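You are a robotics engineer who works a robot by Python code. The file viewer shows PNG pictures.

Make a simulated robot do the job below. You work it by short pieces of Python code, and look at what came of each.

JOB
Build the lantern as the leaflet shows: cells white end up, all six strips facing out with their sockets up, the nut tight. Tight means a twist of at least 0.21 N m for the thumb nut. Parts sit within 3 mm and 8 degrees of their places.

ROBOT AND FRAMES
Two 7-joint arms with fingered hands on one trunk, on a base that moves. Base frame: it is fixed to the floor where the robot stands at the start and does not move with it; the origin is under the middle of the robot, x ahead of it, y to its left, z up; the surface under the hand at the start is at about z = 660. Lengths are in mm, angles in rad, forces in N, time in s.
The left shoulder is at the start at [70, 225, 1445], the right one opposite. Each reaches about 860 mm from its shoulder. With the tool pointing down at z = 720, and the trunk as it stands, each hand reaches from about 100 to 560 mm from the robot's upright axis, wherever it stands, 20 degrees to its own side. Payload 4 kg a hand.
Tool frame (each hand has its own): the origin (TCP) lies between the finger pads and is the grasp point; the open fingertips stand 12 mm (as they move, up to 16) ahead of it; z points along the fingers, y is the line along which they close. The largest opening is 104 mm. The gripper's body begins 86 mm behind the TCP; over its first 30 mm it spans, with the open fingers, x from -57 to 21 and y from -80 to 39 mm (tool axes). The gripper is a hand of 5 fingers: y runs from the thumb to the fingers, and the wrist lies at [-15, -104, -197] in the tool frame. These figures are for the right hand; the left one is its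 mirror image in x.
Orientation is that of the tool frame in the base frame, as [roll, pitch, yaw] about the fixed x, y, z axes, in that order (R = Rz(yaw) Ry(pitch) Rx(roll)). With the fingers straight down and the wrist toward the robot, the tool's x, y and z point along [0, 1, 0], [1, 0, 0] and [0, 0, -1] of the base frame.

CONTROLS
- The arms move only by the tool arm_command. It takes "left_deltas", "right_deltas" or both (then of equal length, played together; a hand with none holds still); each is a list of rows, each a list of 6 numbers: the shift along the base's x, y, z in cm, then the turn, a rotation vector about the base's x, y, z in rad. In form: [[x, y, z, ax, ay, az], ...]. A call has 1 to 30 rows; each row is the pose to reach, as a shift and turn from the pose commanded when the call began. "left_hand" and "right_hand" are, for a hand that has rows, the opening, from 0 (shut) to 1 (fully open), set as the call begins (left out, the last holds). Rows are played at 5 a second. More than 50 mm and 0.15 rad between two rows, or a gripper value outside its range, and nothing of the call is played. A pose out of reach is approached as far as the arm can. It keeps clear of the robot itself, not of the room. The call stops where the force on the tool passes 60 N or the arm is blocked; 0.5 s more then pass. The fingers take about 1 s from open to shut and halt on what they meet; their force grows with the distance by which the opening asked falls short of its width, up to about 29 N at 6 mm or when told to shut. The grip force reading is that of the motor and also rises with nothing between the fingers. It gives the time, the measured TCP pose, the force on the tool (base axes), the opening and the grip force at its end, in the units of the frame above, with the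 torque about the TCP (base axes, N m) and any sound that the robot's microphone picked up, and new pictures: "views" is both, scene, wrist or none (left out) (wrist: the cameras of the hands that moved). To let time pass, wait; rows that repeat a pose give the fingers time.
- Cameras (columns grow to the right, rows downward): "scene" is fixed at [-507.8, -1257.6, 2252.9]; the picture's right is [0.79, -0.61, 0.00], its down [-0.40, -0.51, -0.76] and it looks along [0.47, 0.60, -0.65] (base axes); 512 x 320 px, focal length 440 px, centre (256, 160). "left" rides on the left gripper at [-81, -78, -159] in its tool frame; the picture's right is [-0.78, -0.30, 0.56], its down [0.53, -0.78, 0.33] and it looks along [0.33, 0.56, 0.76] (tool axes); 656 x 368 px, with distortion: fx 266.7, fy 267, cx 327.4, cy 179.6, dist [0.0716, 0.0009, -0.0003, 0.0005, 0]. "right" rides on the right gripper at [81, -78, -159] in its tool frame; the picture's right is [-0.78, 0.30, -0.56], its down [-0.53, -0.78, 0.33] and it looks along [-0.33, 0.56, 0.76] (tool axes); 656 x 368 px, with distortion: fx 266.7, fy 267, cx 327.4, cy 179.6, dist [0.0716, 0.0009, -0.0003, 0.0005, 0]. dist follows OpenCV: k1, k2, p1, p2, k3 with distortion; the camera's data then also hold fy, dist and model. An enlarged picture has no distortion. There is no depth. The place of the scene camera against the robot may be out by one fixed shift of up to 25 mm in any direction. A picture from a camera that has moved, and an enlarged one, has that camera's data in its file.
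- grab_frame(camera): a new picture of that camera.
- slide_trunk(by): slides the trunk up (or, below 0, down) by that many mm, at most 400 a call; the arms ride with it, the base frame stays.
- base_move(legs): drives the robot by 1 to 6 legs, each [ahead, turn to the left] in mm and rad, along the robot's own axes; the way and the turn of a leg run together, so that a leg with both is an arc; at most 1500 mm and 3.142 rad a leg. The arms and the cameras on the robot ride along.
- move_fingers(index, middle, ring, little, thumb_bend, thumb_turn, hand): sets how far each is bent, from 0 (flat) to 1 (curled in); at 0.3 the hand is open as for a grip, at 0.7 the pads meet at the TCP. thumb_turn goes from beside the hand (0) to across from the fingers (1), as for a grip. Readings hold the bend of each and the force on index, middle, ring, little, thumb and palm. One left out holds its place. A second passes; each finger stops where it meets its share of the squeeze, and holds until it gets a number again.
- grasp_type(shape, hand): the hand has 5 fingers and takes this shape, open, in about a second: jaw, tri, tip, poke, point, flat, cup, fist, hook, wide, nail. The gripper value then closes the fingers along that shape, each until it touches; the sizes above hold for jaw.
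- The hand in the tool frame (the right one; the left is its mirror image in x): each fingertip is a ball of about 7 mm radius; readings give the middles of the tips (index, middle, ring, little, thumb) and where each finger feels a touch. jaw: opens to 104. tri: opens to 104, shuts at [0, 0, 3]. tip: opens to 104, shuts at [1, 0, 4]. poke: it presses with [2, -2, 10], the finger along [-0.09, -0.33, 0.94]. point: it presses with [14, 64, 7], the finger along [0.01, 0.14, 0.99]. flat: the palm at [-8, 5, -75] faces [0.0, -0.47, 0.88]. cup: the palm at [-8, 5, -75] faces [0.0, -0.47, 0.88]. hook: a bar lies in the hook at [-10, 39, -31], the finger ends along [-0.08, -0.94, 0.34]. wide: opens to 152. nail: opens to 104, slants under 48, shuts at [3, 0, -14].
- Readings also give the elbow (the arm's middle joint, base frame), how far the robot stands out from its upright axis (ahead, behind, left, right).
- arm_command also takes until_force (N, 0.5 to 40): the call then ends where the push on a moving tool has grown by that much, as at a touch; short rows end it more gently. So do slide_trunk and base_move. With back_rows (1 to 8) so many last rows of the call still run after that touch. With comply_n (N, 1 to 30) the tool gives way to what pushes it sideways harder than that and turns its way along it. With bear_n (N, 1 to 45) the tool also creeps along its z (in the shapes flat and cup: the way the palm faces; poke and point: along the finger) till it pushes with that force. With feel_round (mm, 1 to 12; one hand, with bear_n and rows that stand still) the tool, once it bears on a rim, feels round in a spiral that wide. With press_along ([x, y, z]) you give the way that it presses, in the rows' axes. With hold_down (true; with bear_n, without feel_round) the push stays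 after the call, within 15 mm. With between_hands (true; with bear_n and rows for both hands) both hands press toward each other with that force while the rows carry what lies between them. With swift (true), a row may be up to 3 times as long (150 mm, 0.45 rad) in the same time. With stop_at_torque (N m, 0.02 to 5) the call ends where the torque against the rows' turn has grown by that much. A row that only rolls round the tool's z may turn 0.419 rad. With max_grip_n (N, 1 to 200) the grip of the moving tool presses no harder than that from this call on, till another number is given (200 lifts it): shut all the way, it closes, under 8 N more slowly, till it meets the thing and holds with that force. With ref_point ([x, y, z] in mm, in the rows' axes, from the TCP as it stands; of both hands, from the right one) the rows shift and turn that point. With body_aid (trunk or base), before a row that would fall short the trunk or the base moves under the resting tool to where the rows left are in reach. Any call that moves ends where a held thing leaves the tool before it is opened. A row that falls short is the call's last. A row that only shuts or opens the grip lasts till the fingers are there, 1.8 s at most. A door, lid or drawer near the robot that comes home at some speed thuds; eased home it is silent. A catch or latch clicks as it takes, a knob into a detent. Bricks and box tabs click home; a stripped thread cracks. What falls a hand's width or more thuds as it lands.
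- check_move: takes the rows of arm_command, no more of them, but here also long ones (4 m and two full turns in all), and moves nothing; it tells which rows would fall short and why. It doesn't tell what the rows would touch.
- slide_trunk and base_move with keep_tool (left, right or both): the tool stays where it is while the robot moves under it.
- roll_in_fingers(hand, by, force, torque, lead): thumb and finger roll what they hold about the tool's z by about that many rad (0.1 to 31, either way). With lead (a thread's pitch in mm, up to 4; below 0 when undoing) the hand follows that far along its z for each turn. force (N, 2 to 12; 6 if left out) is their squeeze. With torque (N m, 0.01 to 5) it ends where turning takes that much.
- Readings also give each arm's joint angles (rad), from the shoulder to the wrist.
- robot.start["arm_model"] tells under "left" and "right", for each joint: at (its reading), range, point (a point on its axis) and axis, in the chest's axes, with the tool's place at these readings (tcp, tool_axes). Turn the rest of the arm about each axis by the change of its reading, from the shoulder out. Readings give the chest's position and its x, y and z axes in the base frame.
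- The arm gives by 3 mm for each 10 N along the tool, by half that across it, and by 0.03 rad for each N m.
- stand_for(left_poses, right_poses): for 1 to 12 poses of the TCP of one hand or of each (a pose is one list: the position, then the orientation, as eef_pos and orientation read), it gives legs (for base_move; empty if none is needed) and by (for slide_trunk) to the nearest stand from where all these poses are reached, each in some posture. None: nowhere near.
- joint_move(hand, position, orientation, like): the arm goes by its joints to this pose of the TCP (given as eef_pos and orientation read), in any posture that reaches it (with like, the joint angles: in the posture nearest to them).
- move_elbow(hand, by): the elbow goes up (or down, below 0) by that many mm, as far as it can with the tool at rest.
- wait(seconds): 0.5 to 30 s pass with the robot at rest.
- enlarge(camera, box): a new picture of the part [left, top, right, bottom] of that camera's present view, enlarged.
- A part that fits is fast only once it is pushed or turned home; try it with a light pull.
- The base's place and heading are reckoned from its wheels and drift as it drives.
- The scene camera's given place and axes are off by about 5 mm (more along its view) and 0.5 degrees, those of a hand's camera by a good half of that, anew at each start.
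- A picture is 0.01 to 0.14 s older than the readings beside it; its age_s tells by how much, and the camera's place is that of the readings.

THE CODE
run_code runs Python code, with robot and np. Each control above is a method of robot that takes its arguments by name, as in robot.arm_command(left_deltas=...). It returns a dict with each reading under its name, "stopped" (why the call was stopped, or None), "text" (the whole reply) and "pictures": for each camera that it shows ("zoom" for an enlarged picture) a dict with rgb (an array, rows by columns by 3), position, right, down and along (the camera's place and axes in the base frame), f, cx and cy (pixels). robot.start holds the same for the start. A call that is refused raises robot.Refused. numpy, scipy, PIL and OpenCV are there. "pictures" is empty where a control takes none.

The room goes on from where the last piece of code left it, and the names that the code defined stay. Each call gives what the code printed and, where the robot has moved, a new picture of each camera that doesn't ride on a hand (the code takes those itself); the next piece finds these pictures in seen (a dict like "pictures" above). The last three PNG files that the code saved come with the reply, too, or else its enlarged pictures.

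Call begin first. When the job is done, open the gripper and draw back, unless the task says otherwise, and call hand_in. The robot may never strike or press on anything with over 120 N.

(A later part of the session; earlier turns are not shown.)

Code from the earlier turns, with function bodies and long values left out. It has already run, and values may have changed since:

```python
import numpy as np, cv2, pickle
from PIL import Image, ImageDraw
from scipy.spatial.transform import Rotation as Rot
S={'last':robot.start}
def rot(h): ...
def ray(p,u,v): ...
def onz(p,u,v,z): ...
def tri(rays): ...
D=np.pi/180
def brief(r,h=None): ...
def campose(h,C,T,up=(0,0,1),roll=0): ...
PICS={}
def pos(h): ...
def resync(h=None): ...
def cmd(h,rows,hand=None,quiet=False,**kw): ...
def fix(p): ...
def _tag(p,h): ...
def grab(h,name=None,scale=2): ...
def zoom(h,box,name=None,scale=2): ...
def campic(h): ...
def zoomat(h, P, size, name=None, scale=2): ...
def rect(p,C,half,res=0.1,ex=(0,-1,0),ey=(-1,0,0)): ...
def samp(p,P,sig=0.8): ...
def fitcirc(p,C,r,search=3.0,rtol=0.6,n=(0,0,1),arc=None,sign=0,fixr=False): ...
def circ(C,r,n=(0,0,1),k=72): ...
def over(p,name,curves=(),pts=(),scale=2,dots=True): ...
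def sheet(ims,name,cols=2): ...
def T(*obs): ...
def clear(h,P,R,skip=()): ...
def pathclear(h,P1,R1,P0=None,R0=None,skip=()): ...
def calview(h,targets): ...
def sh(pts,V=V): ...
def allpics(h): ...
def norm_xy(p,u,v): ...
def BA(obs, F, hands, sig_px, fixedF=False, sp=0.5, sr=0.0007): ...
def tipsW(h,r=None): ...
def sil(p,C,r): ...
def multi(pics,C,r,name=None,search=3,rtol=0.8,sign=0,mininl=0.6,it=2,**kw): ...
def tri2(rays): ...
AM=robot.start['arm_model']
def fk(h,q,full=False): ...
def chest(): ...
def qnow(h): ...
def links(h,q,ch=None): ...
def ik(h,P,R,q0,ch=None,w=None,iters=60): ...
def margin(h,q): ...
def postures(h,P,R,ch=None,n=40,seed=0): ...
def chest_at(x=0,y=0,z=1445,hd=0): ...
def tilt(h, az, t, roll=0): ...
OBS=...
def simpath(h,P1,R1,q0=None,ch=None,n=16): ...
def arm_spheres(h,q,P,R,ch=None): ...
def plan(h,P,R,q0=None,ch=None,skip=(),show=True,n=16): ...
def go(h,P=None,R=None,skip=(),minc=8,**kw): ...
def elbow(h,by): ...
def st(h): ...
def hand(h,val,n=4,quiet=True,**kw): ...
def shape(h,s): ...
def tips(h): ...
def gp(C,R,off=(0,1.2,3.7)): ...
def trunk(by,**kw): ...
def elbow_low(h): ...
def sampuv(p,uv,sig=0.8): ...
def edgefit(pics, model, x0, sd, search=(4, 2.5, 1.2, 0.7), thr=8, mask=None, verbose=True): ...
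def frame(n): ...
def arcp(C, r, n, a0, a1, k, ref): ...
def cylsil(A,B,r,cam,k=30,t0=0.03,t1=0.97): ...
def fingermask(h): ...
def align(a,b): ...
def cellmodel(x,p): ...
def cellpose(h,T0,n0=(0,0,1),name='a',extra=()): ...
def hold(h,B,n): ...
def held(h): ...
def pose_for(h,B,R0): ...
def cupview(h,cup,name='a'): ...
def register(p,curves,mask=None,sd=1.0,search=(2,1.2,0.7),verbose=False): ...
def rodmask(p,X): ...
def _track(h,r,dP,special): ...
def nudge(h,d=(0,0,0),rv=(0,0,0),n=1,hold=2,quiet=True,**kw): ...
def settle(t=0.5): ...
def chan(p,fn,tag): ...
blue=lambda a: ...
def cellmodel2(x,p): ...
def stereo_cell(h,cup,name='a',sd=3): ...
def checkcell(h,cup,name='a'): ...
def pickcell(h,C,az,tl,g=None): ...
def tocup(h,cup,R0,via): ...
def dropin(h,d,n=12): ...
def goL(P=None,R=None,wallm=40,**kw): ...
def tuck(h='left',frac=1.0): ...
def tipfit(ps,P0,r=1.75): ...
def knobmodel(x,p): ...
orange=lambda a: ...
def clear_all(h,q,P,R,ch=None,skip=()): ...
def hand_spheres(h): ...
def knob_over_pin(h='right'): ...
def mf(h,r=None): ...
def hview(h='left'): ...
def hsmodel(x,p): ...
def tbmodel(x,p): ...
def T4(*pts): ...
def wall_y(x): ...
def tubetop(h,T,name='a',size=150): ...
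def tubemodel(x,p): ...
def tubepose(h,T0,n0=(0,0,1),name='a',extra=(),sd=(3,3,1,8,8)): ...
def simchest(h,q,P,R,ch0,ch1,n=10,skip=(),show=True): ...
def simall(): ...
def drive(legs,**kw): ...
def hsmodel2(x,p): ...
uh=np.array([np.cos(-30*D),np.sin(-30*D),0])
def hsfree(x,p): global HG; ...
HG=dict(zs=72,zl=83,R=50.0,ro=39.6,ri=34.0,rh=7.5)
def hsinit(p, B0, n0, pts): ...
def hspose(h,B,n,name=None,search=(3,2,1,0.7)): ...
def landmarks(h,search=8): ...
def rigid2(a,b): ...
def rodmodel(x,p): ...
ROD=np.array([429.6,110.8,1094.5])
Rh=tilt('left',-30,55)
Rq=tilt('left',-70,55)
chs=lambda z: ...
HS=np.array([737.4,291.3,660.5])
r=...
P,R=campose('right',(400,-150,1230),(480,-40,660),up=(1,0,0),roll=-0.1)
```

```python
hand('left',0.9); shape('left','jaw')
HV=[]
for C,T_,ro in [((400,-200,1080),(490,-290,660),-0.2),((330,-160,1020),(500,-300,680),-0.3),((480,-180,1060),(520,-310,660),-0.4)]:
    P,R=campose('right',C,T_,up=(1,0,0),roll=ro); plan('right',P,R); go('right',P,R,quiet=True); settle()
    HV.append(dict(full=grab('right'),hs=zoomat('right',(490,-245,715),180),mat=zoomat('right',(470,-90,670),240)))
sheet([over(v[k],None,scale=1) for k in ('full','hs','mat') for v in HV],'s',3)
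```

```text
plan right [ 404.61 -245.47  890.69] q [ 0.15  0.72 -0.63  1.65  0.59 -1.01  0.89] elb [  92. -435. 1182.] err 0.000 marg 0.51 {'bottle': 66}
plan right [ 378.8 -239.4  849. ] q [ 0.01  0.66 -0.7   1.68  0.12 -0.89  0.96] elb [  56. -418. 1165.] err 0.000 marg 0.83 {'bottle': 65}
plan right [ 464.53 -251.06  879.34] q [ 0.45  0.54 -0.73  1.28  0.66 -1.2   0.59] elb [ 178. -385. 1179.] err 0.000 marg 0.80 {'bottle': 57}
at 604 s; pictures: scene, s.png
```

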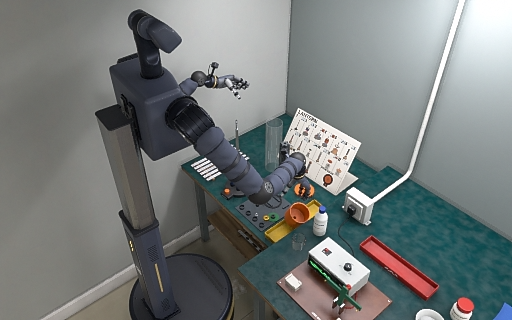

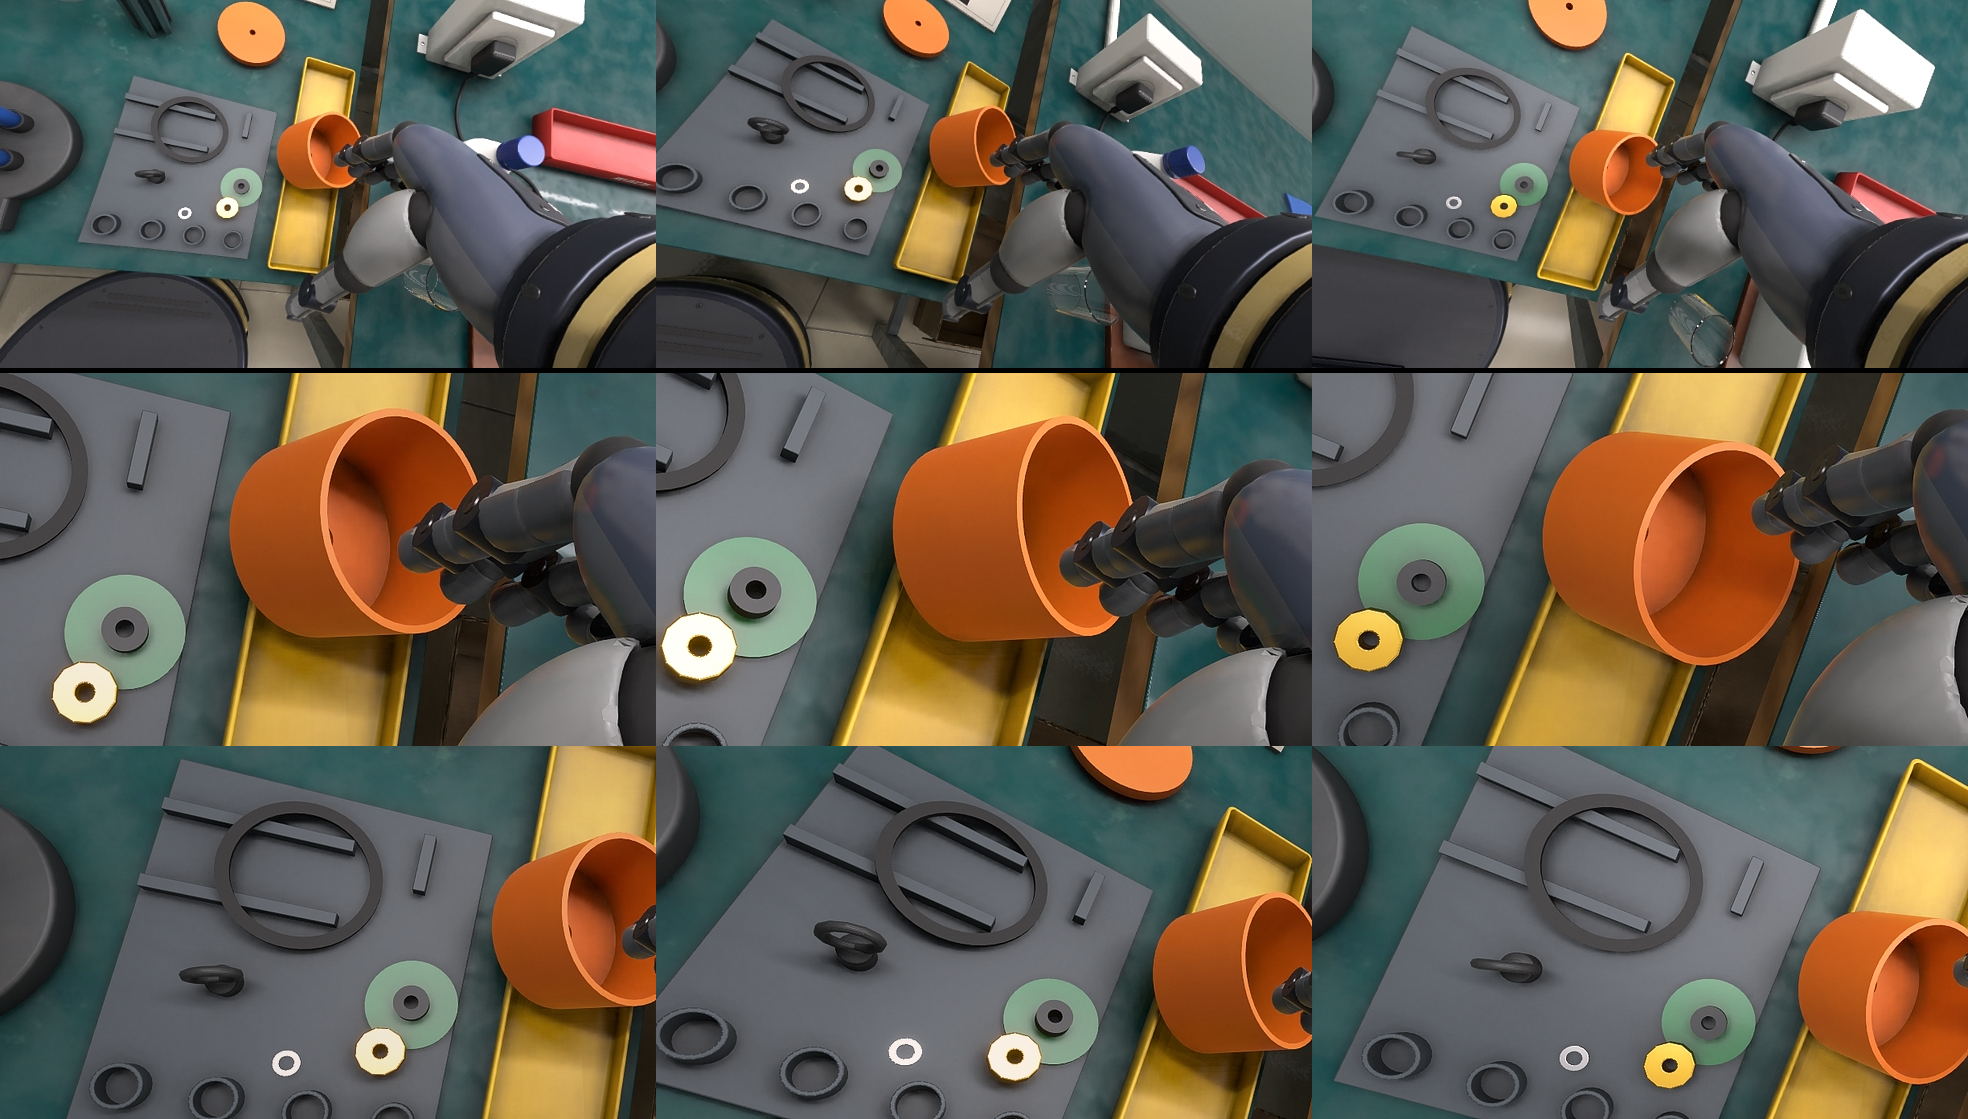

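```python
def nvec(a,b): return np.array([np.sin(a*D)*np.cos(b*D),np.sin(b*D),np.cos(a*D)*np.cos(b*D)])
def hsgen(B,n,p):
    cam=p['position']; G=HG; e=(cam-B)@n; out=[]
    if e<0: out+=[arcp(B,G['R'],n,0,355,80,cam),arcp(B,47,n,0,355,80,cam),arcp(B+n*G['zs'],G['R'],n,-75,75,40,cam)]
    elif e>G['zl']: out+=[arcp(B+n*G['zs'],G['R'],n,-110,110,70,cam),arcp(B+n*G['zl'],G['ro'],n,0,355,70,cam),arcp(B+n*G['zl'],G['ri'],n,0,355,70,cam),arcp(B,G['R'],n,-75,75,40,cam)]
    else: out+=[arcp(B,G['R'],n,-70,70,40,cam),arcp(B+n*G['zs'],G['R'],n,-70,70,40,cam),arcp(B+n*G['zl'],G['ro'],n,-70,70,40,cam)]
    return out+cylsil(B,B+n*G['zs'],G['R'],cam)
def hsfit(ps,B,n,sd=(5,5,5,5,5),search=(6,4,2,1,0.7),mask=None,name='s',scale=1):
    e1,e2,n=frame(n)
    def un(x): m=n+x[3]*D*e1+x[4]*D*e2; return x[:3],m/np.linalg.norm(m)
    fixed={id(p):None for p in ps}
    def md(x,p):
        B_,n_=un(x); c0=hsgen(np.array(B,float),n,p); c=hsgen(B_,n_,p); return c if [len(a) for a in c]==[len(a) for a in c0] else c0
    x=edgefit(ps,md,[*B,0,0],sd,search=search,mask=mask)
    if name: sheet([over(p,None,md(x,p),scale=scale) for p in ps],name,3 if len(ps)>2 else len(ps))
    return un(x)
ps=[v['hs'] for v in HV]
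Bc,e=tri([ray(ps[0],402,520-373),ray(ps[1],1078-656,526-373),ray(ps[2],1718-1312,553-373)]); print(Bc,e)
B,n=hsfit(ps,Bc,(0,0.45,-0.89),search=(10,6,4,2,1,0.7),sd=(8,8,8,10,10)); print(B,n,np.arccos(-n[2])/D)
fu=[v['full'] for v in HV]
def T3(*pts): return tri([ray(fu[int(x//656)],x%656,y) for x,y in pts])
TRAY=[T3((307,58),(967,63),(1626,54))[0],T3((354,68),(1011,82),(1675,74))[0],T3((269,268),(897,268),(1538,275))[0],T3((320,273),(953,284),(1598,290))[0]]; print(np.array(TRAY))
print('tray before', [onz(PICS['r2'],u/2,v/2,TRAY[0][2]) for u,v in [(595,230),(665,278),(412,600),(538,640)]])
```

```text
[ 504.29 -269.24  757.7 ] [0.5206791446573018, 0.468724522113769, 0.2268290115120532]
   edgefit [ 505.66 -273.07  757.08   -1.46   -0.18] inl [27, 22, 40, 6, 29, 20, 44, 17, 0, 0, 37, 18, 9, 0, 29]
[ 505.66 -273.07  757.08] [-0.03  0.45 -0.89] 27.04008959505403
[[ 662.35 -208.78  688.94]
 [ 667.1  -284.57  702.88]
 [ 336.73 -225.52  686.16]
 [ 339.92 -303.81  682.62]]
tray before [array([ 660.99, -209.06,  688.94]), array([ 666.41, -290.66,  688.94]), array([ 337.47, -221.48,  688.94]), array([ 343.02, -304.67,  688.94])]
at 604 s; pictures: s.png
```

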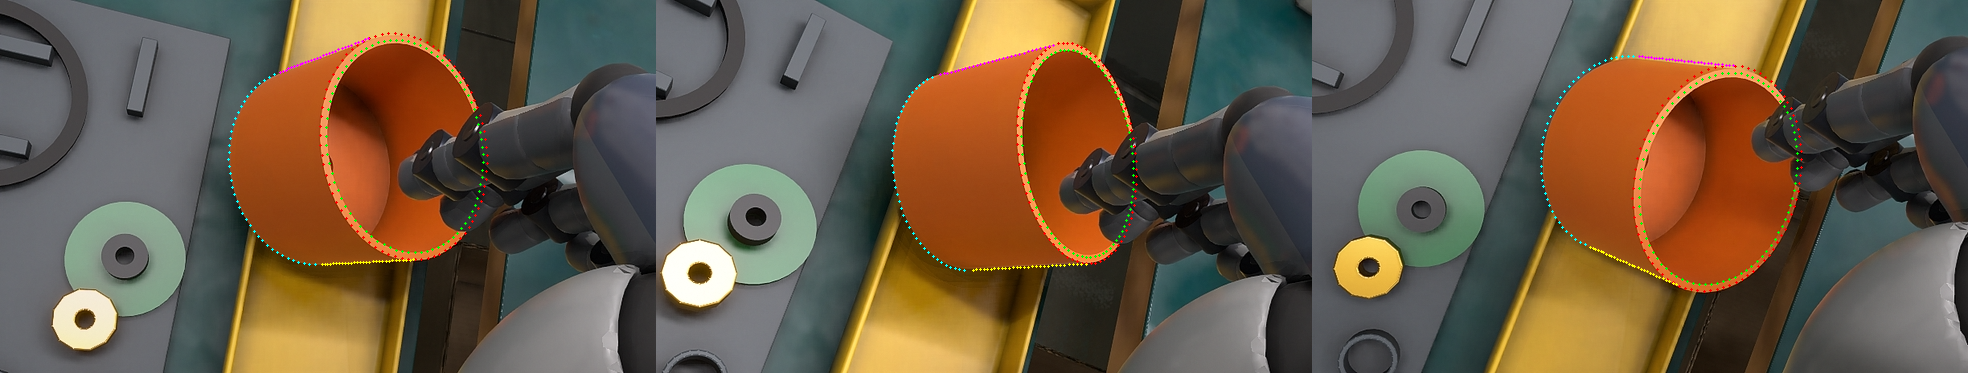

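```python
import inspect
p=grab('scene','a',2.5); q=grab('right','b',2); l=grab('left','c',2)
brief(S['last']); st('right'); st('left'); print(rot('right')); print(OBS)
print([k for k in S['last'].keys()])
```

```text
left pos [ 546.4  213.6 1156.1] rpy [179.7  58.  124.5] F [0.0, 0.4, 0.0] T [0.03, -0.01, 0.0] gap 96.9 ff [0.0, 0.0, 0.1, 0.0, 0.0, 0.0]
right pos [ 461.8 -253.5  877.5] rpy [-152.7   -2.8   81.4] F [-0.3, 0.2, -0.6] T [0.02, -0.02, 0.03] gap 96.8 ff [0.0, 0.1, 0.1, 0.0, 0.0, 0.0]
    right q [ 0.45  0.55 -0.74  1.29  0.66 -1.19  0.59] elbow [176.6, -386.1, 1180.1] out [635.0, 270.0, 394.0, 466.0] chest [-29.4, 0.6, 1433.1]
    left q [ 0.04  0.33  0.02  2.02  0.47 -0.92  1.11] elbow [76.5, 330.1, 1122.0] out [635.0, 270.0, 394.0, 466.0] chest [-29.4, 0.6, 1433.1]
[[ 0.15  0.88 -0.45]
 [ 0.99 -0.11  0.11]
 [ 0.05 -0.46 -0.89]]
{'rod': (np.float64(429.6), np.float64(110.8), 8, 660, 1096), 'core': (650, 20, 30, 660, 918), 'tube': (np.float64(675.5), np.float64(131.5), 45, 660, 962), 'bottle': (510, -412, 40, 660, 900), 'glass': (335, -400, 40, 660, 830), 'base': (np.float64(430.6061090582358), np.float64(111.12850917484143), 70, 660, 683), 'cells': (np.float64(430.6061090582358), np.float64(111.12850917484143), 42, 660, 750)}
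['stopped', 'text', 'clock', 'left_eef_pos', 'left_orientation', 'left_ft_force', 'left_mean force', 'left_wrist_torque', 'left_finger_gap', 'left_finger_force', 'left_shape', 'left_bend', 'left_finger forces', 'left_fingertips', 'left_joint angles', 'left_elbow', 'right_eef_pos', 'right_orientation', 'right_ft_force', 'right_mean force', 'right_wrist_torque', 'right_finger_gap', 'right_finger_force', 'right_shape', 'right_bend', 'right_finger forces', 'right_fingertips', 'right_joint angles', 'right_elbow', 'trunk travel left (down, up)', 'robot x, y, heading', 'stands out', 'chest position', 'chest axes', 'pictures']
at 607 s; pictures: a.png, b.png, c.png
```

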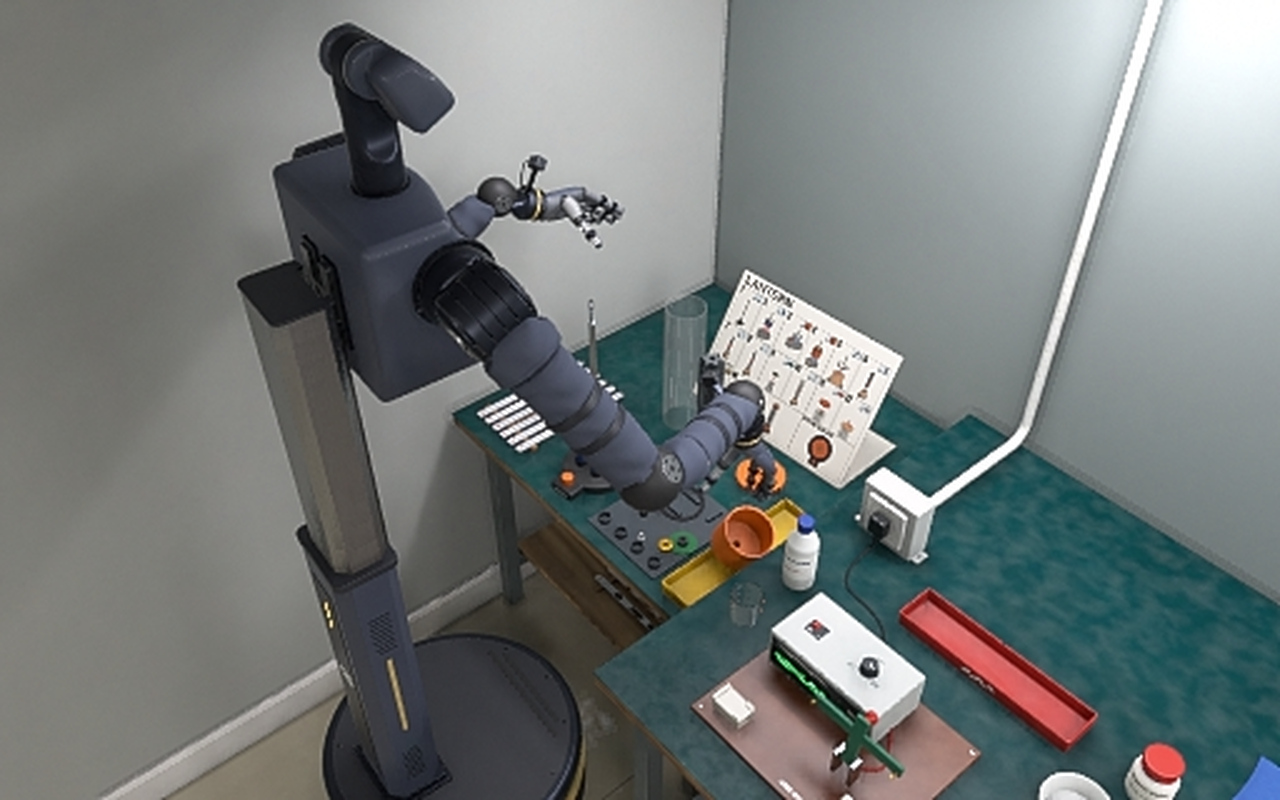

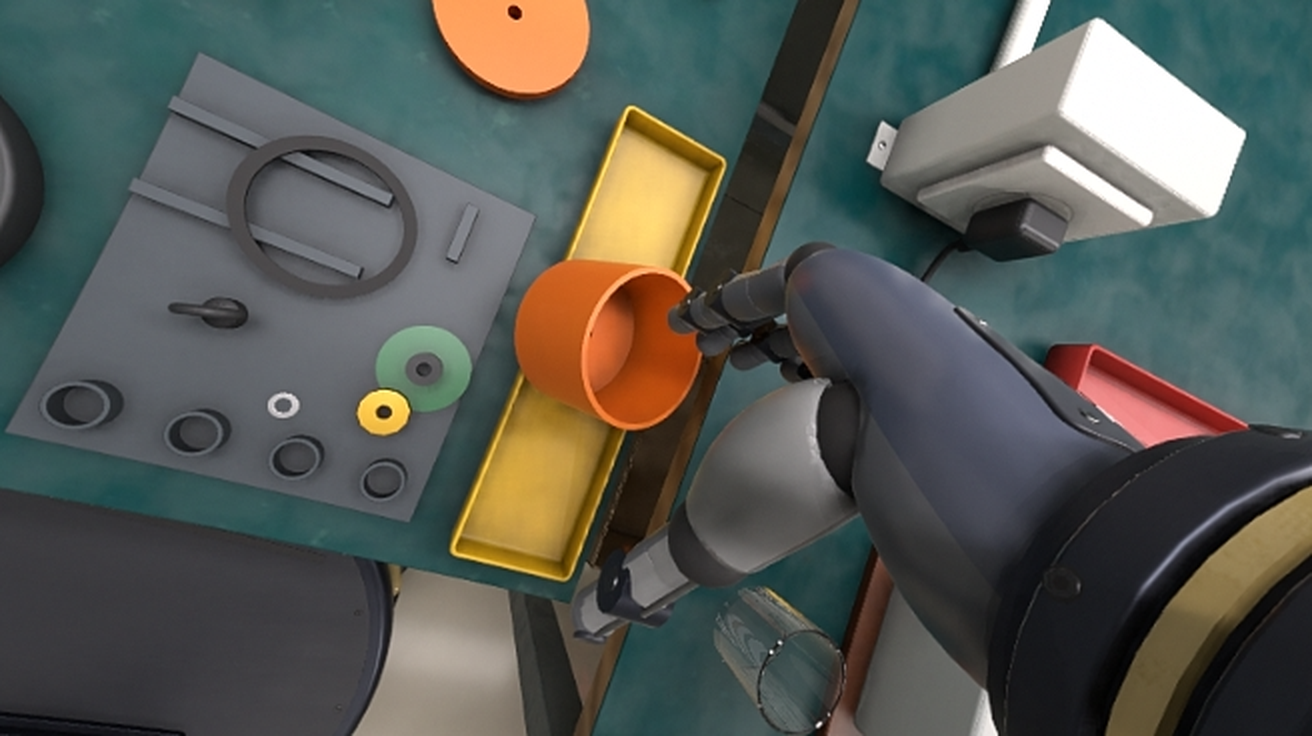

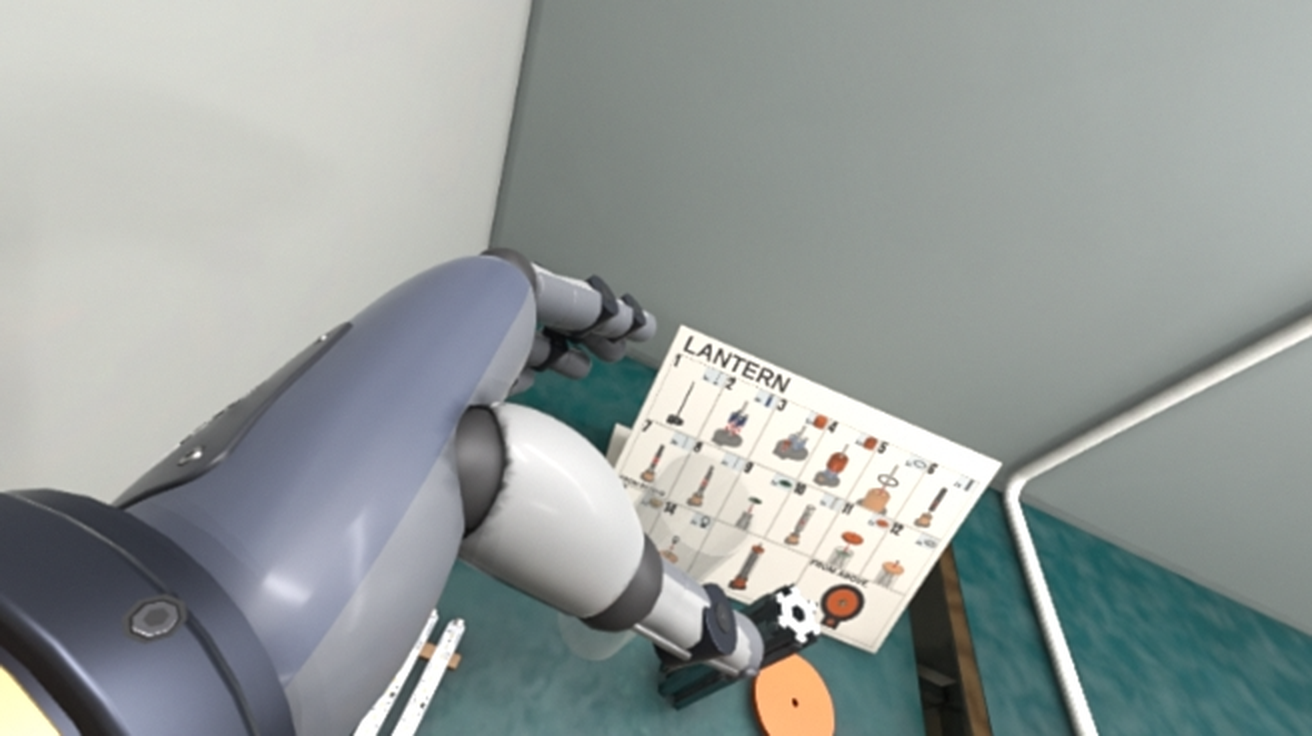

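```python
h='right'
B0=np.array([505.7,-273.1,757.1]); n0=np.array([-0.03,0.45,-0.89]); n0/=np.linalg.norm(n0)
ps=[zoomat(h,B0+n0*36,170)]
B0,n0=hsfit(ps,B0,n0,sd=(2,2,2,2,2),search=(3,2,1,0.7),mask=fingermask(h),name='a',scale=1.5); print(B0,n0)
azn=np.degrees(np.arctan2(n0[1],n0[0])); print('az',azn,'tilt of n',np.degrees(np.arccos(-n0[2])))
R1=tilt(h,azn,-20); C1=B0+n0*30; P1=gp(C1,R1,(0,0,1))
q,o,e=plan(h,P1-R1[:,2]*90,R1); q,o,e=plan(h,P1,R1,q0=q)
q,o,e=plan(h,P1+[0,15,50],R1,q0=q)
nt=R1.T@n0; print('n in tool',nt)
tray_dir=np.array([324.,13.5,0]); tray_dir/=np.linalg.norm(tray_dir)
ang=np.degrees(np.arctan2(nt[0],nt[2]))
R2=Rot.from_rotvec(tray_dir*-20*D).as_matrix()@tilt(h,2.4,90-ang); print(R2@nt)
C2=np.array([540,-255.2,720]); P2=gp(C2,R2,(0,0,1))
q,o,e=plan(h,P2+[0,15,60],R2,q0=q); q,o,e=plan(h,P2,R2,q0=q)
R3=Rot.from_rotvec(tray_dir*-12*D).as_matrix()@tilt(h,2.4,-12)
q,o,e=plan(h,P2+[0,15,90],R3,q0=q); q,o,e=plan(h,P2+[10,0,0],R3,q0=q)
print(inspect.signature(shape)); print(S['last']['text'][-1500:])
```

```text
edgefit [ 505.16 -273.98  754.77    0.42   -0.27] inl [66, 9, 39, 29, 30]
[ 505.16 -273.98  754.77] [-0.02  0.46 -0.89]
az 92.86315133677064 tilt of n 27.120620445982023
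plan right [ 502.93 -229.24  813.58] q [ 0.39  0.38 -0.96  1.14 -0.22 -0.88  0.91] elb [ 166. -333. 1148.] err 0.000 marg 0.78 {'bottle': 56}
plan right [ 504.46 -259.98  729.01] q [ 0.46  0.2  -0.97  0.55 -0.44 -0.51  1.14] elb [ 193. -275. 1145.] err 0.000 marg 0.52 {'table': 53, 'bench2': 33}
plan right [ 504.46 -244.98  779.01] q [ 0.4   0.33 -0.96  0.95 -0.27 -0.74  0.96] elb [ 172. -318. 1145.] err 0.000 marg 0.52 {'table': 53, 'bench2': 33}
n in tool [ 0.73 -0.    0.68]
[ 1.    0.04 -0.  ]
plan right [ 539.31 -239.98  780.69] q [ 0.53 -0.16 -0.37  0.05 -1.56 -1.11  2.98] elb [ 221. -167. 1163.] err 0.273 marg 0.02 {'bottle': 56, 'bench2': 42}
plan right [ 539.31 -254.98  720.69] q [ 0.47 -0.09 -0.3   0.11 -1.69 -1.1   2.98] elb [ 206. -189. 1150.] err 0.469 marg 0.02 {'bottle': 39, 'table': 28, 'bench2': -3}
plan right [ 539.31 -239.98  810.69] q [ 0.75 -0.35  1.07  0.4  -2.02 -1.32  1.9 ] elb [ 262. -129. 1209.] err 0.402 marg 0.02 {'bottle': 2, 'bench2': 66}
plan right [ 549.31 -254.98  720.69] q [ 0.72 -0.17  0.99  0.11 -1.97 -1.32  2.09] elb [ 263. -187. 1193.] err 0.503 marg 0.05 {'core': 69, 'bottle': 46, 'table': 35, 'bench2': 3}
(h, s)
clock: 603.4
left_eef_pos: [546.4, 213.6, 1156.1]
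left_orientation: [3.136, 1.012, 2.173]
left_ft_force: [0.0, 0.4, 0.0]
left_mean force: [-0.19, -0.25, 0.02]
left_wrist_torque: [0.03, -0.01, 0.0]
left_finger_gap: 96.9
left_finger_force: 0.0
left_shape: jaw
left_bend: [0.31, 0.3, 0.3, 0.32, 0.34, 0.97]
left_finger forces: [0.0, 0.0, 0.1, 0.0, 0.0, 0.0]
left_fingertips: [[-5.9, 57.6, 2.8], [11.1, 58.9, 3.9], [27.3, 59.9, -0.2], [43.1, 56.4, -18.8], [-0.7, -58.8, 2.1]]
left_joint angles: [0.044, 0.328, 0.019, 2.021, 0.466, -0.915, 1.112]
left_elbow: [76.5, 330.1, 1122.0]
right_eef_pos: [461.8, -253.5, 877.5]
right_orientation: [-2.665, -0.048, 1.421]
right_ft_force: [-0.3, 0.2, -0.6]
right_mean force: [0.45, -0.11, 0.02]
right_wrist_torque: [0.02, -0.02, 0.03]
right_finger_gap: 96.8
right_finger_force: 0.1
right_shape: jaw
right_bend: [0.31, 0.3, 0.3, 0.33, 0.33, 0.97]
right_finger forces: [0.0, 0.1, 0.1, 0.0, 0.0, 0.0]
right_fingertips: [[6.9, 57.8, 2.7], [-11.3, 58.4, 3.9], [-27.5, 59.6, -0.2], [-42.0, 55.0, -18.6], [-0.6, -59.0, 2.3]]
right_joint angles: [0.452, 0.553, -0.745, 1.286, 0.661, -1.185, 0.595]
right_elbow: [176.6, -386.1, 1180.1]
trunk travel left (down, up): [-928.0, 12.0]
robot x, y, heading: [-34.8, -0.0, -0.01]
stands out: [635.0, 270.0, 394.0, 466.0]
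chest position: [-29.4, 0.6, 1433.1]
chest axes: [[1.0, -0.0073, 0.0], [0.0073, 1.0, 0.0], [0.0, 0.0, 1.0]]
at 609 s; pictures: a.png
```

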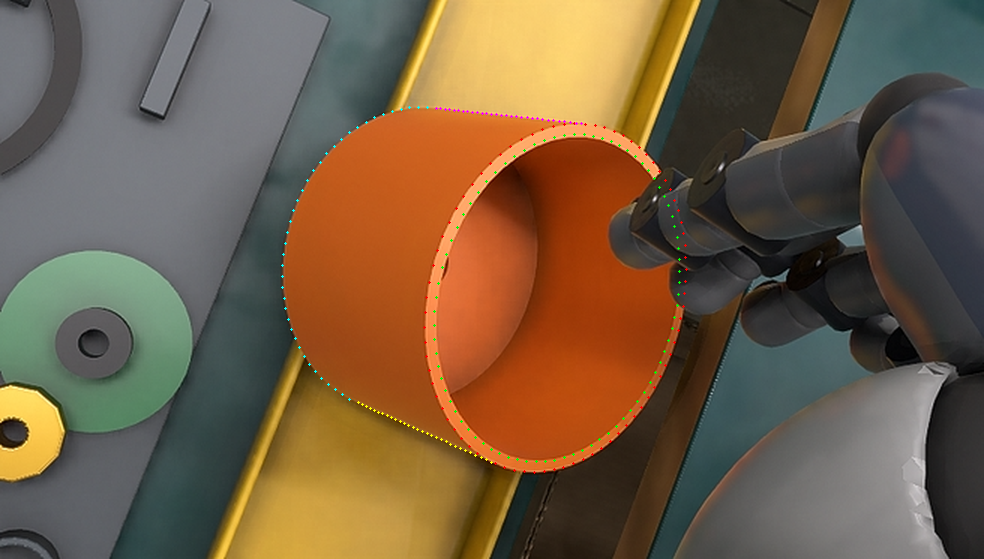

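```python
print(np.array(AM['right']['range']))
def best(h,P,R,ch,n=12):
    o=postures(h,P,R,ch,n=n)
    o=[a for a in o if abs(a[1][1]-ch[0][1])>230]
    return (round(o[0][2],2),o[0][1].round(),o[0][0]) if o else None
for cz in (1330,1230):
  for hd in (0,-25):
    ch=chest_at(-30,0,cz,hd*D)
    for x in (420,520):
        for nm,R in (('lay',R2),('re',R3)):
            print(cz,hd,x,nm,best(h,[x,-257,720],R,ch))
```

```text
[[-1.15  2.97]
 [-0.4   2.57]
 [-2.57  2.57]
 [ 0.03  2.51]
 [-2.86  2.86]
 [-2.01  2.01]
 [-3.    3.  ]]
1330 0 420 lay (np.float64(0.4), array([ 128., -300., 1020.]), array([ 0.26,  0.29, -1.24,  1.02,  2.46,  1.56, -0.09]))
1330 0 420 re (np.float64(0.03), array([ 240., -267., 1070.]), array([ 0.64,  0.19, -1.31,  0.8 , -2.83,  1.73, -0.83]))
1330 0 520 lay (np.float64(0.28), array([ 200., -240., 1041.]), array([ 0.49,  0.1 , -1.3 ,  0.59,  2.59,  1.34, -0.06]))
1330 0 520 re None
1330 -25 420 lay (np.float64(0.02), array([ 143., -233., 1070.]), array([ 0.67, -0.22, -2.41,  0.56,  0.15, -1.38, -2.98]))
1330 -25 420 re None
1330 -25 520 lay None
1330 -25 520 re None
1230 0 420 lay (np.float64(0.5), array([  11., -265.,  903.]), array([-0.14,  0.15, -0.52,  1.53, -1.19, -1.36,  2.5 ]))
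1230 0 420 re (np.float64(0.3), array([ 333., -311., 1104.]), array([ 1.2 ,  0.32, -2.15,  1.28,  1.17, -1.69,  2.7 ]))
1230 0 520 lay (np.float64(0.49), array([ 102., -246.,  906.]), array([ 0.14,  0.09, -0.5 ,  1.24, -1.12, -1.3 ,  2.49]))
1230 0 520 re (np.float64(0.02), array([ 294., -250., 1020.]), array([ 0.86,  0.13, -1.22,  0.7 , -2.84,  1.81, -1.05]))
1230 -25 420 lay (np.float64(0.49), array([  48., -304.,  926.]), array([ 0.39,  0.11, -1.33,  1.23,  2.35,  1.52, -0.49]))
1230 -25 420 re (np.float64(0.02), array([ 194., -249., 1021.]), array([ 0.85, -0.23, -1.51,  0.66, -2.84,  1.8 , -1.04]))
1230 -25 520 lay (np.float64(0.26), array([ 138., -255.,  968.]), array([ 0.62, -0.14, -1.4 ,  0.73,  2.52,  1.34, -0.39]))
1230 -25 520 re None
at 609 s; pictures: none, as the robot has not moved
```

```python
h='right'
for cz in (1433,1350,1280):
  ch=chest_at(-30,0,cz,0); print('chest',cz)
  q=qnow(h); 
  for beta in (65,):
    R1=tilt(h,azn,27.1-beta); C1=B0+n0*36; P1=gp(C1,R1,(0,0,1))
    q,_=ik(h,P1-R1[:,2]*90,R1,q,ch)
    q,o,e=plan(h,P1,R1,q0=q,ch=ch)
    q,o,e=plan(h,P1+[0,15,70],R1,q0=q,ch=ch)
    R2=Rot.from_rotvec(tray_dir*-22*D).as_matrix()@tilt(h,182.4,90-beta)
    C2=np.array([440,-259.5,720]); P2=gp(C2,R2,(0,0,1))
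    q,o,e=plan(h,P2+[0,15,70],R2,q0=q,ch=ch); q,o,e=plan(h,P2,R2,q0=q,ch=ch)
    R3=Rot.from_rotvec(tray_dir*-22*D).as_matrix()@tilt(h,182.4,-12)
    q,o,e=plan(h,P2+[0,15,90],R3,q0=q,ch=ch); q,o,e=plan(h,P2+[-20,0,0],R3,q0=q,ch=ch)
    q,o,e=plan(h,P2+[-20,30,90],R3,q0=q,ch=ch)
    q,o,e=plan(h,[450,-130,830],tilt(h,70,78),q0=q,ch=ch)
p=PICS['b']; print([onz(p,u/2,v/2,666).round() for u,v in [(198,53),(535,214),(408,521),(7,431)]])
print('bench',[onz(p,u/2,v/2,737).round() for u,v in [(860,0),(760,265),(590,730)]])
```

```text
chest 1433
plan right [ 504.31 -256.97  723.52] q [ 0.55 -0.08 -0.16  0.05 -1.7  -0.62  1.41] elb [ 229. -195. 1163.] err 0.139 marg 0.02 {'table': 46, 'bench2': 41}
plan right [ 504.31 -241.97  793.52] q [ 0.62 -0.17  0.25  0.05 -1.97 -0.7   1.25] elb [ 244. -175. 1178.] err 0.127 marg 0.02 {'table': 60, 'bench2': 23}
plan right [ 440.41 -244.14  790.84] q [ 0.82  0.07  0.21  0.05  0.11 -1.28 -1.62] elb [ 293. -251. 1222.] err 0.439 marg 0.02 {'bench2': 68}
plan right [ 440.41 -259.14  720.84] q [ 0.73  0.08  0.2   0.08  0.14 -1.22 -1.65] elb [ 274. -255. 1202.] err 0.410 marg 0.02 {'bottle': 35, 'table': 17, 'bench2': 2}
plan right [ 440.41 -244.14  810.84] q [ 0.76  0.1  -0.29  0.05  0.79 -0.86 -2.11] elb [ 281. -251. 1208.] err 0.267 marg 0.02 {'bottle': 65, 'glass': 59, 'bench2': 51}
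plan right [ 420.41 -259.14  720.84] q [ 0.61  0.11 -0.21  0.05  0.85 -0.66 -2.28] elb [ 244. -256. 1175.] err 0.098 marg 0.02 {'bottle': 57, 'glass': 61, 'table': 24, 'bench2': 2}
plan right [ 420.41 -229.14  810.84] q [ 0.74  0.07 -0.31  0.05  0.79 -0.86 -2.08] elb [ 277. -243. 1203.] err 0.311 marg 0.02 {'bottle': 60, 'glass': 45, 'table': 4, 'bench2': -2}
plan right [ 450 -130  830] q [ 0.15  0.04  0.19  0.52  2.16 -0.96 -1.14] elb [ 110. -242. 1110.] err 0.474 marg 0.02 {'bottle': -5, 'glass': -7, 'table': 59, 'bench2': 38}
chest 1350
plan right [ 504.31 -256.97  723.52] q [ 0.48  0.31 -1.18  0.96 -0.37 -1.06  1.01] elb [ 195. -307. 1070.] err 0.000 marg 0.68 {'table': 46, 'bench2': 41}
plan right [ 504.31 -241.97  793.52] q [ 0.49  0.41 -1.14  1.29 -0.28 -1.27  0.87] elb [ 193. -340. 1080.] err 0.000 marg 0.71 {'table': 46, 'bench2': 41}
plan right [ 440.41 -244.14  790.84] q [ 0.83  0.39 -1.22  0.68  1.47 -1.37 -1.24] elb [ 276. -332. 1145.] err 0.000 marg 0.64 {'bench2': 68}
plan right [ 440.41 -259.14  720.84] q [ 0.81  0.29 -1.4   0.4   1.67 -1.25 -1.42] elb [ 277. -299. 1131.] err 0.428 marg 0.02 {'bottle': 35, 'table': 17, 'bench2': 2}
plan right [ 440.41 -244.14  810.84] q [ 0.81  0.81 -1.49  1.51  1.15 -0.78 -0.98] elb [ 216. -451. 1185.] err 0.000 marg 0.37 {'bottle': 39, 'table': 30, 'bench2': 12}
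plan right [ 420.41 -259.14  720.84] q [ 0.69  0.71 -1.52  1.24  1.21 -0.59 -1.14] elb [ 208. -424. 1146.] err 0.000 marg 1.00 {'glass': 61, 'table': 24, 'bench2': 2}
plan right [ 420.41 -229.14  810.84] q [ 0.79  0.82 -1.49  1.59  1.07 -0.79 -0.88] elb [ 211. -453. 1182.] err 0.000 marg 0.93 {'glass': 61, 'table': 24, 'bench2': 2}
plan right [ 450 -130  830] q [-0.06  0.37 -0.43  1.18  2.84 -0.49 -1.14] elb [  40. -337. 1039.] err 0.000 marg 0.02 {'bottle': 53, 'glass': 8}
chest 1280
plan right [ 504.31 -256.97  723.52] q [ 0.5   0.45 -1.17  1.3  -0.25 -1.26  0.89] elb [ 194. -353. 1017.] err 0.000 marg 0.51 {'table': 46, 'bench2': 41}
plan right [ 504.31 -241.97  793.52] q [ 0.54  0.51 -1.14  1.54 -0.19 -1.44  0.79] elb [ 201. -370. 1030.] err 0.000 marg 0.57 {'table': 46, 'bench2': 41}
plan right [ 440.41 -244.14  790.84] q [ 0.85  0.54 -1.15  1.01  1.45 -1.49 -1.04] elb [ 266. -378. 1093.] err 0.000 marg 0.51 {'bench2': 68}
plan right [ 440.41 -259.14  720.84] q [ 0.82  0.4  -1.17  0.66  1.44 -1.39 -1.27] elb [ 273. -336. 1074.] err 0.000 marg 0.51 {'bottle': 35, 'table': 17, 'bench2': 2}
plan right [ 440.41 -244.14  810.84] q [ 0.69  0.87 -1.16  1.7   1.1  -1.04 -0.98] elb [ 189. -467. 1111.] err 0.000 marg 0.62 {'bottle': 35, 'table': 17, 'bench2': 2}
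plan right [ 420.41 -259.14  720.84] q [ 0.57  0.81 -1.2   1.51  1.06 -0.85 -1.08] elb [ 175. -452. 1081.] err 0.000 marg 0.81 {'glass': 61, 'table': 24, 'bench2': 2}
plan right [ 420.41 -229.14  810.84] q [ 0.66  0.88 -1.16  1.78  1.04 -1.05 -0.9 ] elb [ 183. -468. 1107.] err 0.000 marg 0.73 {'glass': 61, 'table': 24, 'bench2': 2}
plan right [ 450 -130  830] q [-0.16  0.43 -0.35  1.52  2.52 -0.31 -0.78] elb [  11. -358.  979.] err 0.000 marg 0.34 {'bottle': 53, 'glass': 8}
[array([558.,  16., 666.]), array([ 569., -182.,  666.]), array([ 340., -193.,  666.]), array([331.,   4., 666.])]
bench [array([ 790., -320.,  737.]), array([ 593., -329.,  737.]), array([ 278., -342.,  737.])]
at 609 s; pictures: none, as the robot has not moved
```

```python
def both_clear(dz=0,dx=0):
    c,A=chest(); ch=(c+[dx,0,dz],A)
    for hh in ('left','right'):
        print(hh,{k:round(v) for k,v in clear_all(hh,qnow(hh),pos(hh)+[dx,0,dz],rot(hh),ch).items() if v<90},[l.round() for l in links(hh,qnow(hh),ch)[1:]])
both_clear(); both_clear(-150)
for P,R in (([480,270,1230],tilt('left',20,58)),([440,300,1200],tilt('left',20,58)),([480,280,1180],tilt('left',10,58))):
    q,o,e=plan('left',P,R); c,A=chest(); print({k:round(v) for k,v in clear_all('left',q,np.array(P)+[0,0,-150],R,(c+[0,0,-150],A)).items() if v<120})
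print(rot('left'), tilt('left',34,58))
```

```text
left {'wall': 66} [array([  77.,  331., 1122.]), array([ 359.,  297., 1247.])]
right {'bottle': 55} [array([ 177., -388., 1181.]), array([ 455., -277., 1099.])]
left {'rod': 78, 'wall': 66} [array([ 77., 331., 972.]), array([ 359.,  297., 1097.])]
right {'bottle': 48, 'table': 26, 'bench2': 7} [array([ 177., -388., 1031.]), array([ 455., -277.,  949.])]
plan left [ 480  270 1230] q [ 0.14 -0.38 -0.16  2.12 -1.33 -1.47  1.9 ] elb [ 104.   99. 1134.] err 0.000 marg 0.02 {'wall': 66}
{'rod': 37}
plan left [ 440  300 1200] q [-0.03 -0.38 -0.09  2.24 -1.28 -1.34  1.91] elb [  51.  100. 1127.] err 0.000 marg 0.02 {'wall': 66}
{'rod': 68, 'wall': 108}
plan left [ 480  280 1180] q [-0.02 -0.38 -0.05  2.17 -1.13 -1.19  1.85] elb [  54.  101. 1127.] err 0.000 marg 0.02 {'wall': 66}
{'rod': 50}
[[-0.3   0.82  0.48]
 [ 0.44  0.57 -0.7 ]
 [-0.85  0.   -0.53]] [[-0.44 -0.56  0.7 ]
 [-0.3   0.83  0.47]
 [-0.85  0.   -0.53]]
at 609 s; pictures: none, as the robot has not moved
```

```python
h='right'
trunk(-150,keep_tool='right'); resync('right'); st('right'); st('left')
shape(h,'wide'); hand(h,0.85,n=4); tips(h)
beta=65; R1=tilt(h,azn,27.1-beta); C1=B0+n0*36; P1=gp(C1,R1,(0,0,1))
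go(h,P1-R1[:,2]*100,R1,hold=2)
p=grab(h,'a')
B1,n1=hsfit([zoomat(h,B0+n0*36,160)],B0,n0,sd=(2,2,2,2,2),search=(3,2,1,0.7),mask=fingermask(h),name='b',scale=1.5); print(B1,n1)
```

```text
left pos [ 545.4  212.9 1005.4] rpy [179.7  58.  124.5] F [-0.4, -0.5, -0.5] T [0.0, 0.01, 0.03] gap 96.9 ff [0.0, 0.0, 0.1, 0.1, 0.0, 0.0]
right pos [ 462.2 -253.4  878.9] rpy [-152.8   -2.8   81.3] F [-1.1, 0.2, -0.1] T [-0.01, 0.03, -0.01] gap 96.8 ff [0.0, 0.0, 0.0, 0.0, 0.0, 0.1]
   chest [-28.2, -0.7, 1285.6] [-778.0, 162.0]
    right q [ 0.55  0.7  -0.66  1.68  0.79 -1.55  0.72] elbow [188.8, -430.0, 1069.5] out [636.0, 270.0, 395.0, 509.0] chest [-28.2, -0.7, 1285.6]
    left q [ 0.04  0.33  0.02  2.02  0.47 -0.91  1.11] elbow [77.6, 330.1, 973.8] out [636.0, 270.0, 395.0, 509.0] chest [-28.2, -0.7, 1285.6]
   gap 128.2 tips [[5.8, 71.9, -5.0], [-11.2, 72.1, -4.7], [-28.3, 72.9, -6.8], [-43.6, 67.1, -27.1], [0.0, -71.8, -4.8]] F [0.1, 0.0, 0.0, 0.0, 0.0, 0.1] bend [0.23, 0.23, 0.21, 0.14, 0.0, 1.0]
right pos [ 503.2 -193.4  799.8] rpy [179.9  37.8  92.6] F [-0.9, -0.1, 0.7] T [0.0, -0.03, 0.0] gap 128.2 ff [0.0, 0.0, 0.0, 0.0, 0.0, 0.0]
    elbow [215.2, -338.9, 1031.2] pred [ 220. -342. 1033.] q [ 0.59  0.4  -1.21  1.5  -0.19 -1.52  0.83] {}
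   edgefit [ 506.11 -273.13  756.28    0.15    0.37] inl [40, 40, 37, 30, 30]
[ 506.11 -273.13  756.28] [-0.02  0.45 -0.89]
at 621 s; pictures: scene, a.png, b.png
```

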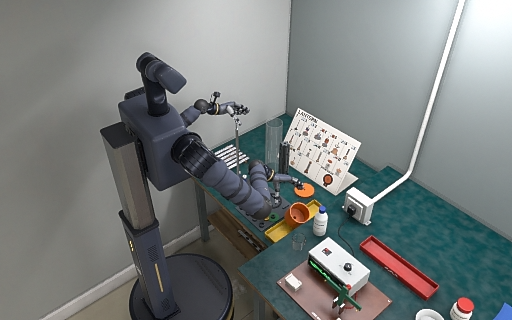

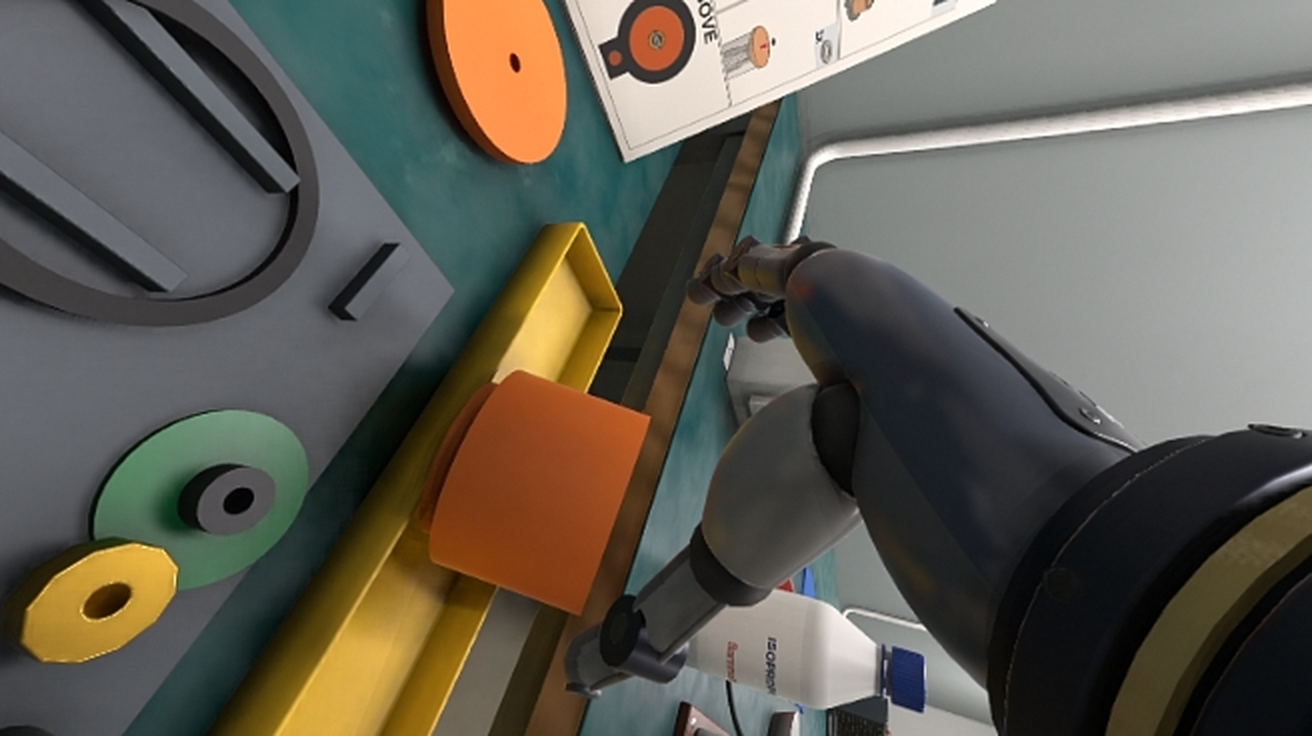

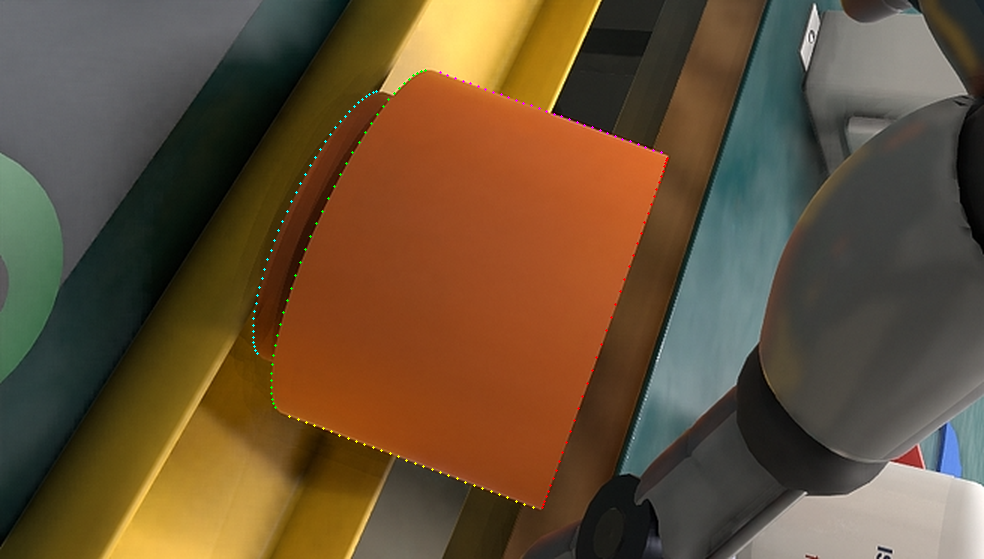

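```python
ims=[]
for v in (0.75,0.68,0.62):
    hand(h,v,n=3); tips(h); ims.append(Image.fromarray(zoom(h,[200,100,460,368])['rgb']))
hand(h,0.85,n=3); tips(h)
sheet(ims,'a',3); print([i.size for i in ims])
```

```text
gap 113.9 tips [[5.8, 63.7, 0.7], [-11.3, 63.6, 0.9], [-27.2, 65.3, -2.7], [-43.3, 60.4, -21.7], [-0.1, -64.6, -0.1]] F [0.1, 0.0, 0.0, 0.0, 0.1, 0.0] bend [0.28, 0.27, 0.27, 0.24, 0.38, 0.97]
   gap 103.6 tips [[4.9, 57.5, 3.3], [-11.1, 59.2, 3.5], [-27.7, 60.0, -0.3], [-42.9, 57.4, -19.0], [-0.2, -58.7, 2.2]] F [0.0, 0.1, 0.1, 0.0, 0.0, 0.0] bend [0.31, 0.3, 0.3, 0.31, 0.3, 0.97]
   gap 94.4 tips [[6.3, 48.1, 6.3], [-11.3, 51.2, 4.6], [-27.8, 54.7, 0.4], [-42.4, 52.3, -15.4], [-0.6, -41.2, 5.6]] F [0.1, 0.0, 0.0, 0.1, 0.0, 0.0] bend [0.37, 0.36, 0.34, 0.36, 0.33, 0.99]
   gap 129.7 tips [[6.8, 71.0, -4.6], [-11.1, 72.2, -4.1], [-28.6, 72.2, -8.2], [-43.9, 68.9, -27.7], [-0.4, -72.0, -6.1]] F [0.0, 0.1, 0.1, 0.0, 0.0, 0.0] bend [0.23, 0.23, 0.22, 0.14, 0.0, 1.0]
[(656, 373), (656, 373), (656, 373)]
at 628 s; pictures: scene, a.png
```

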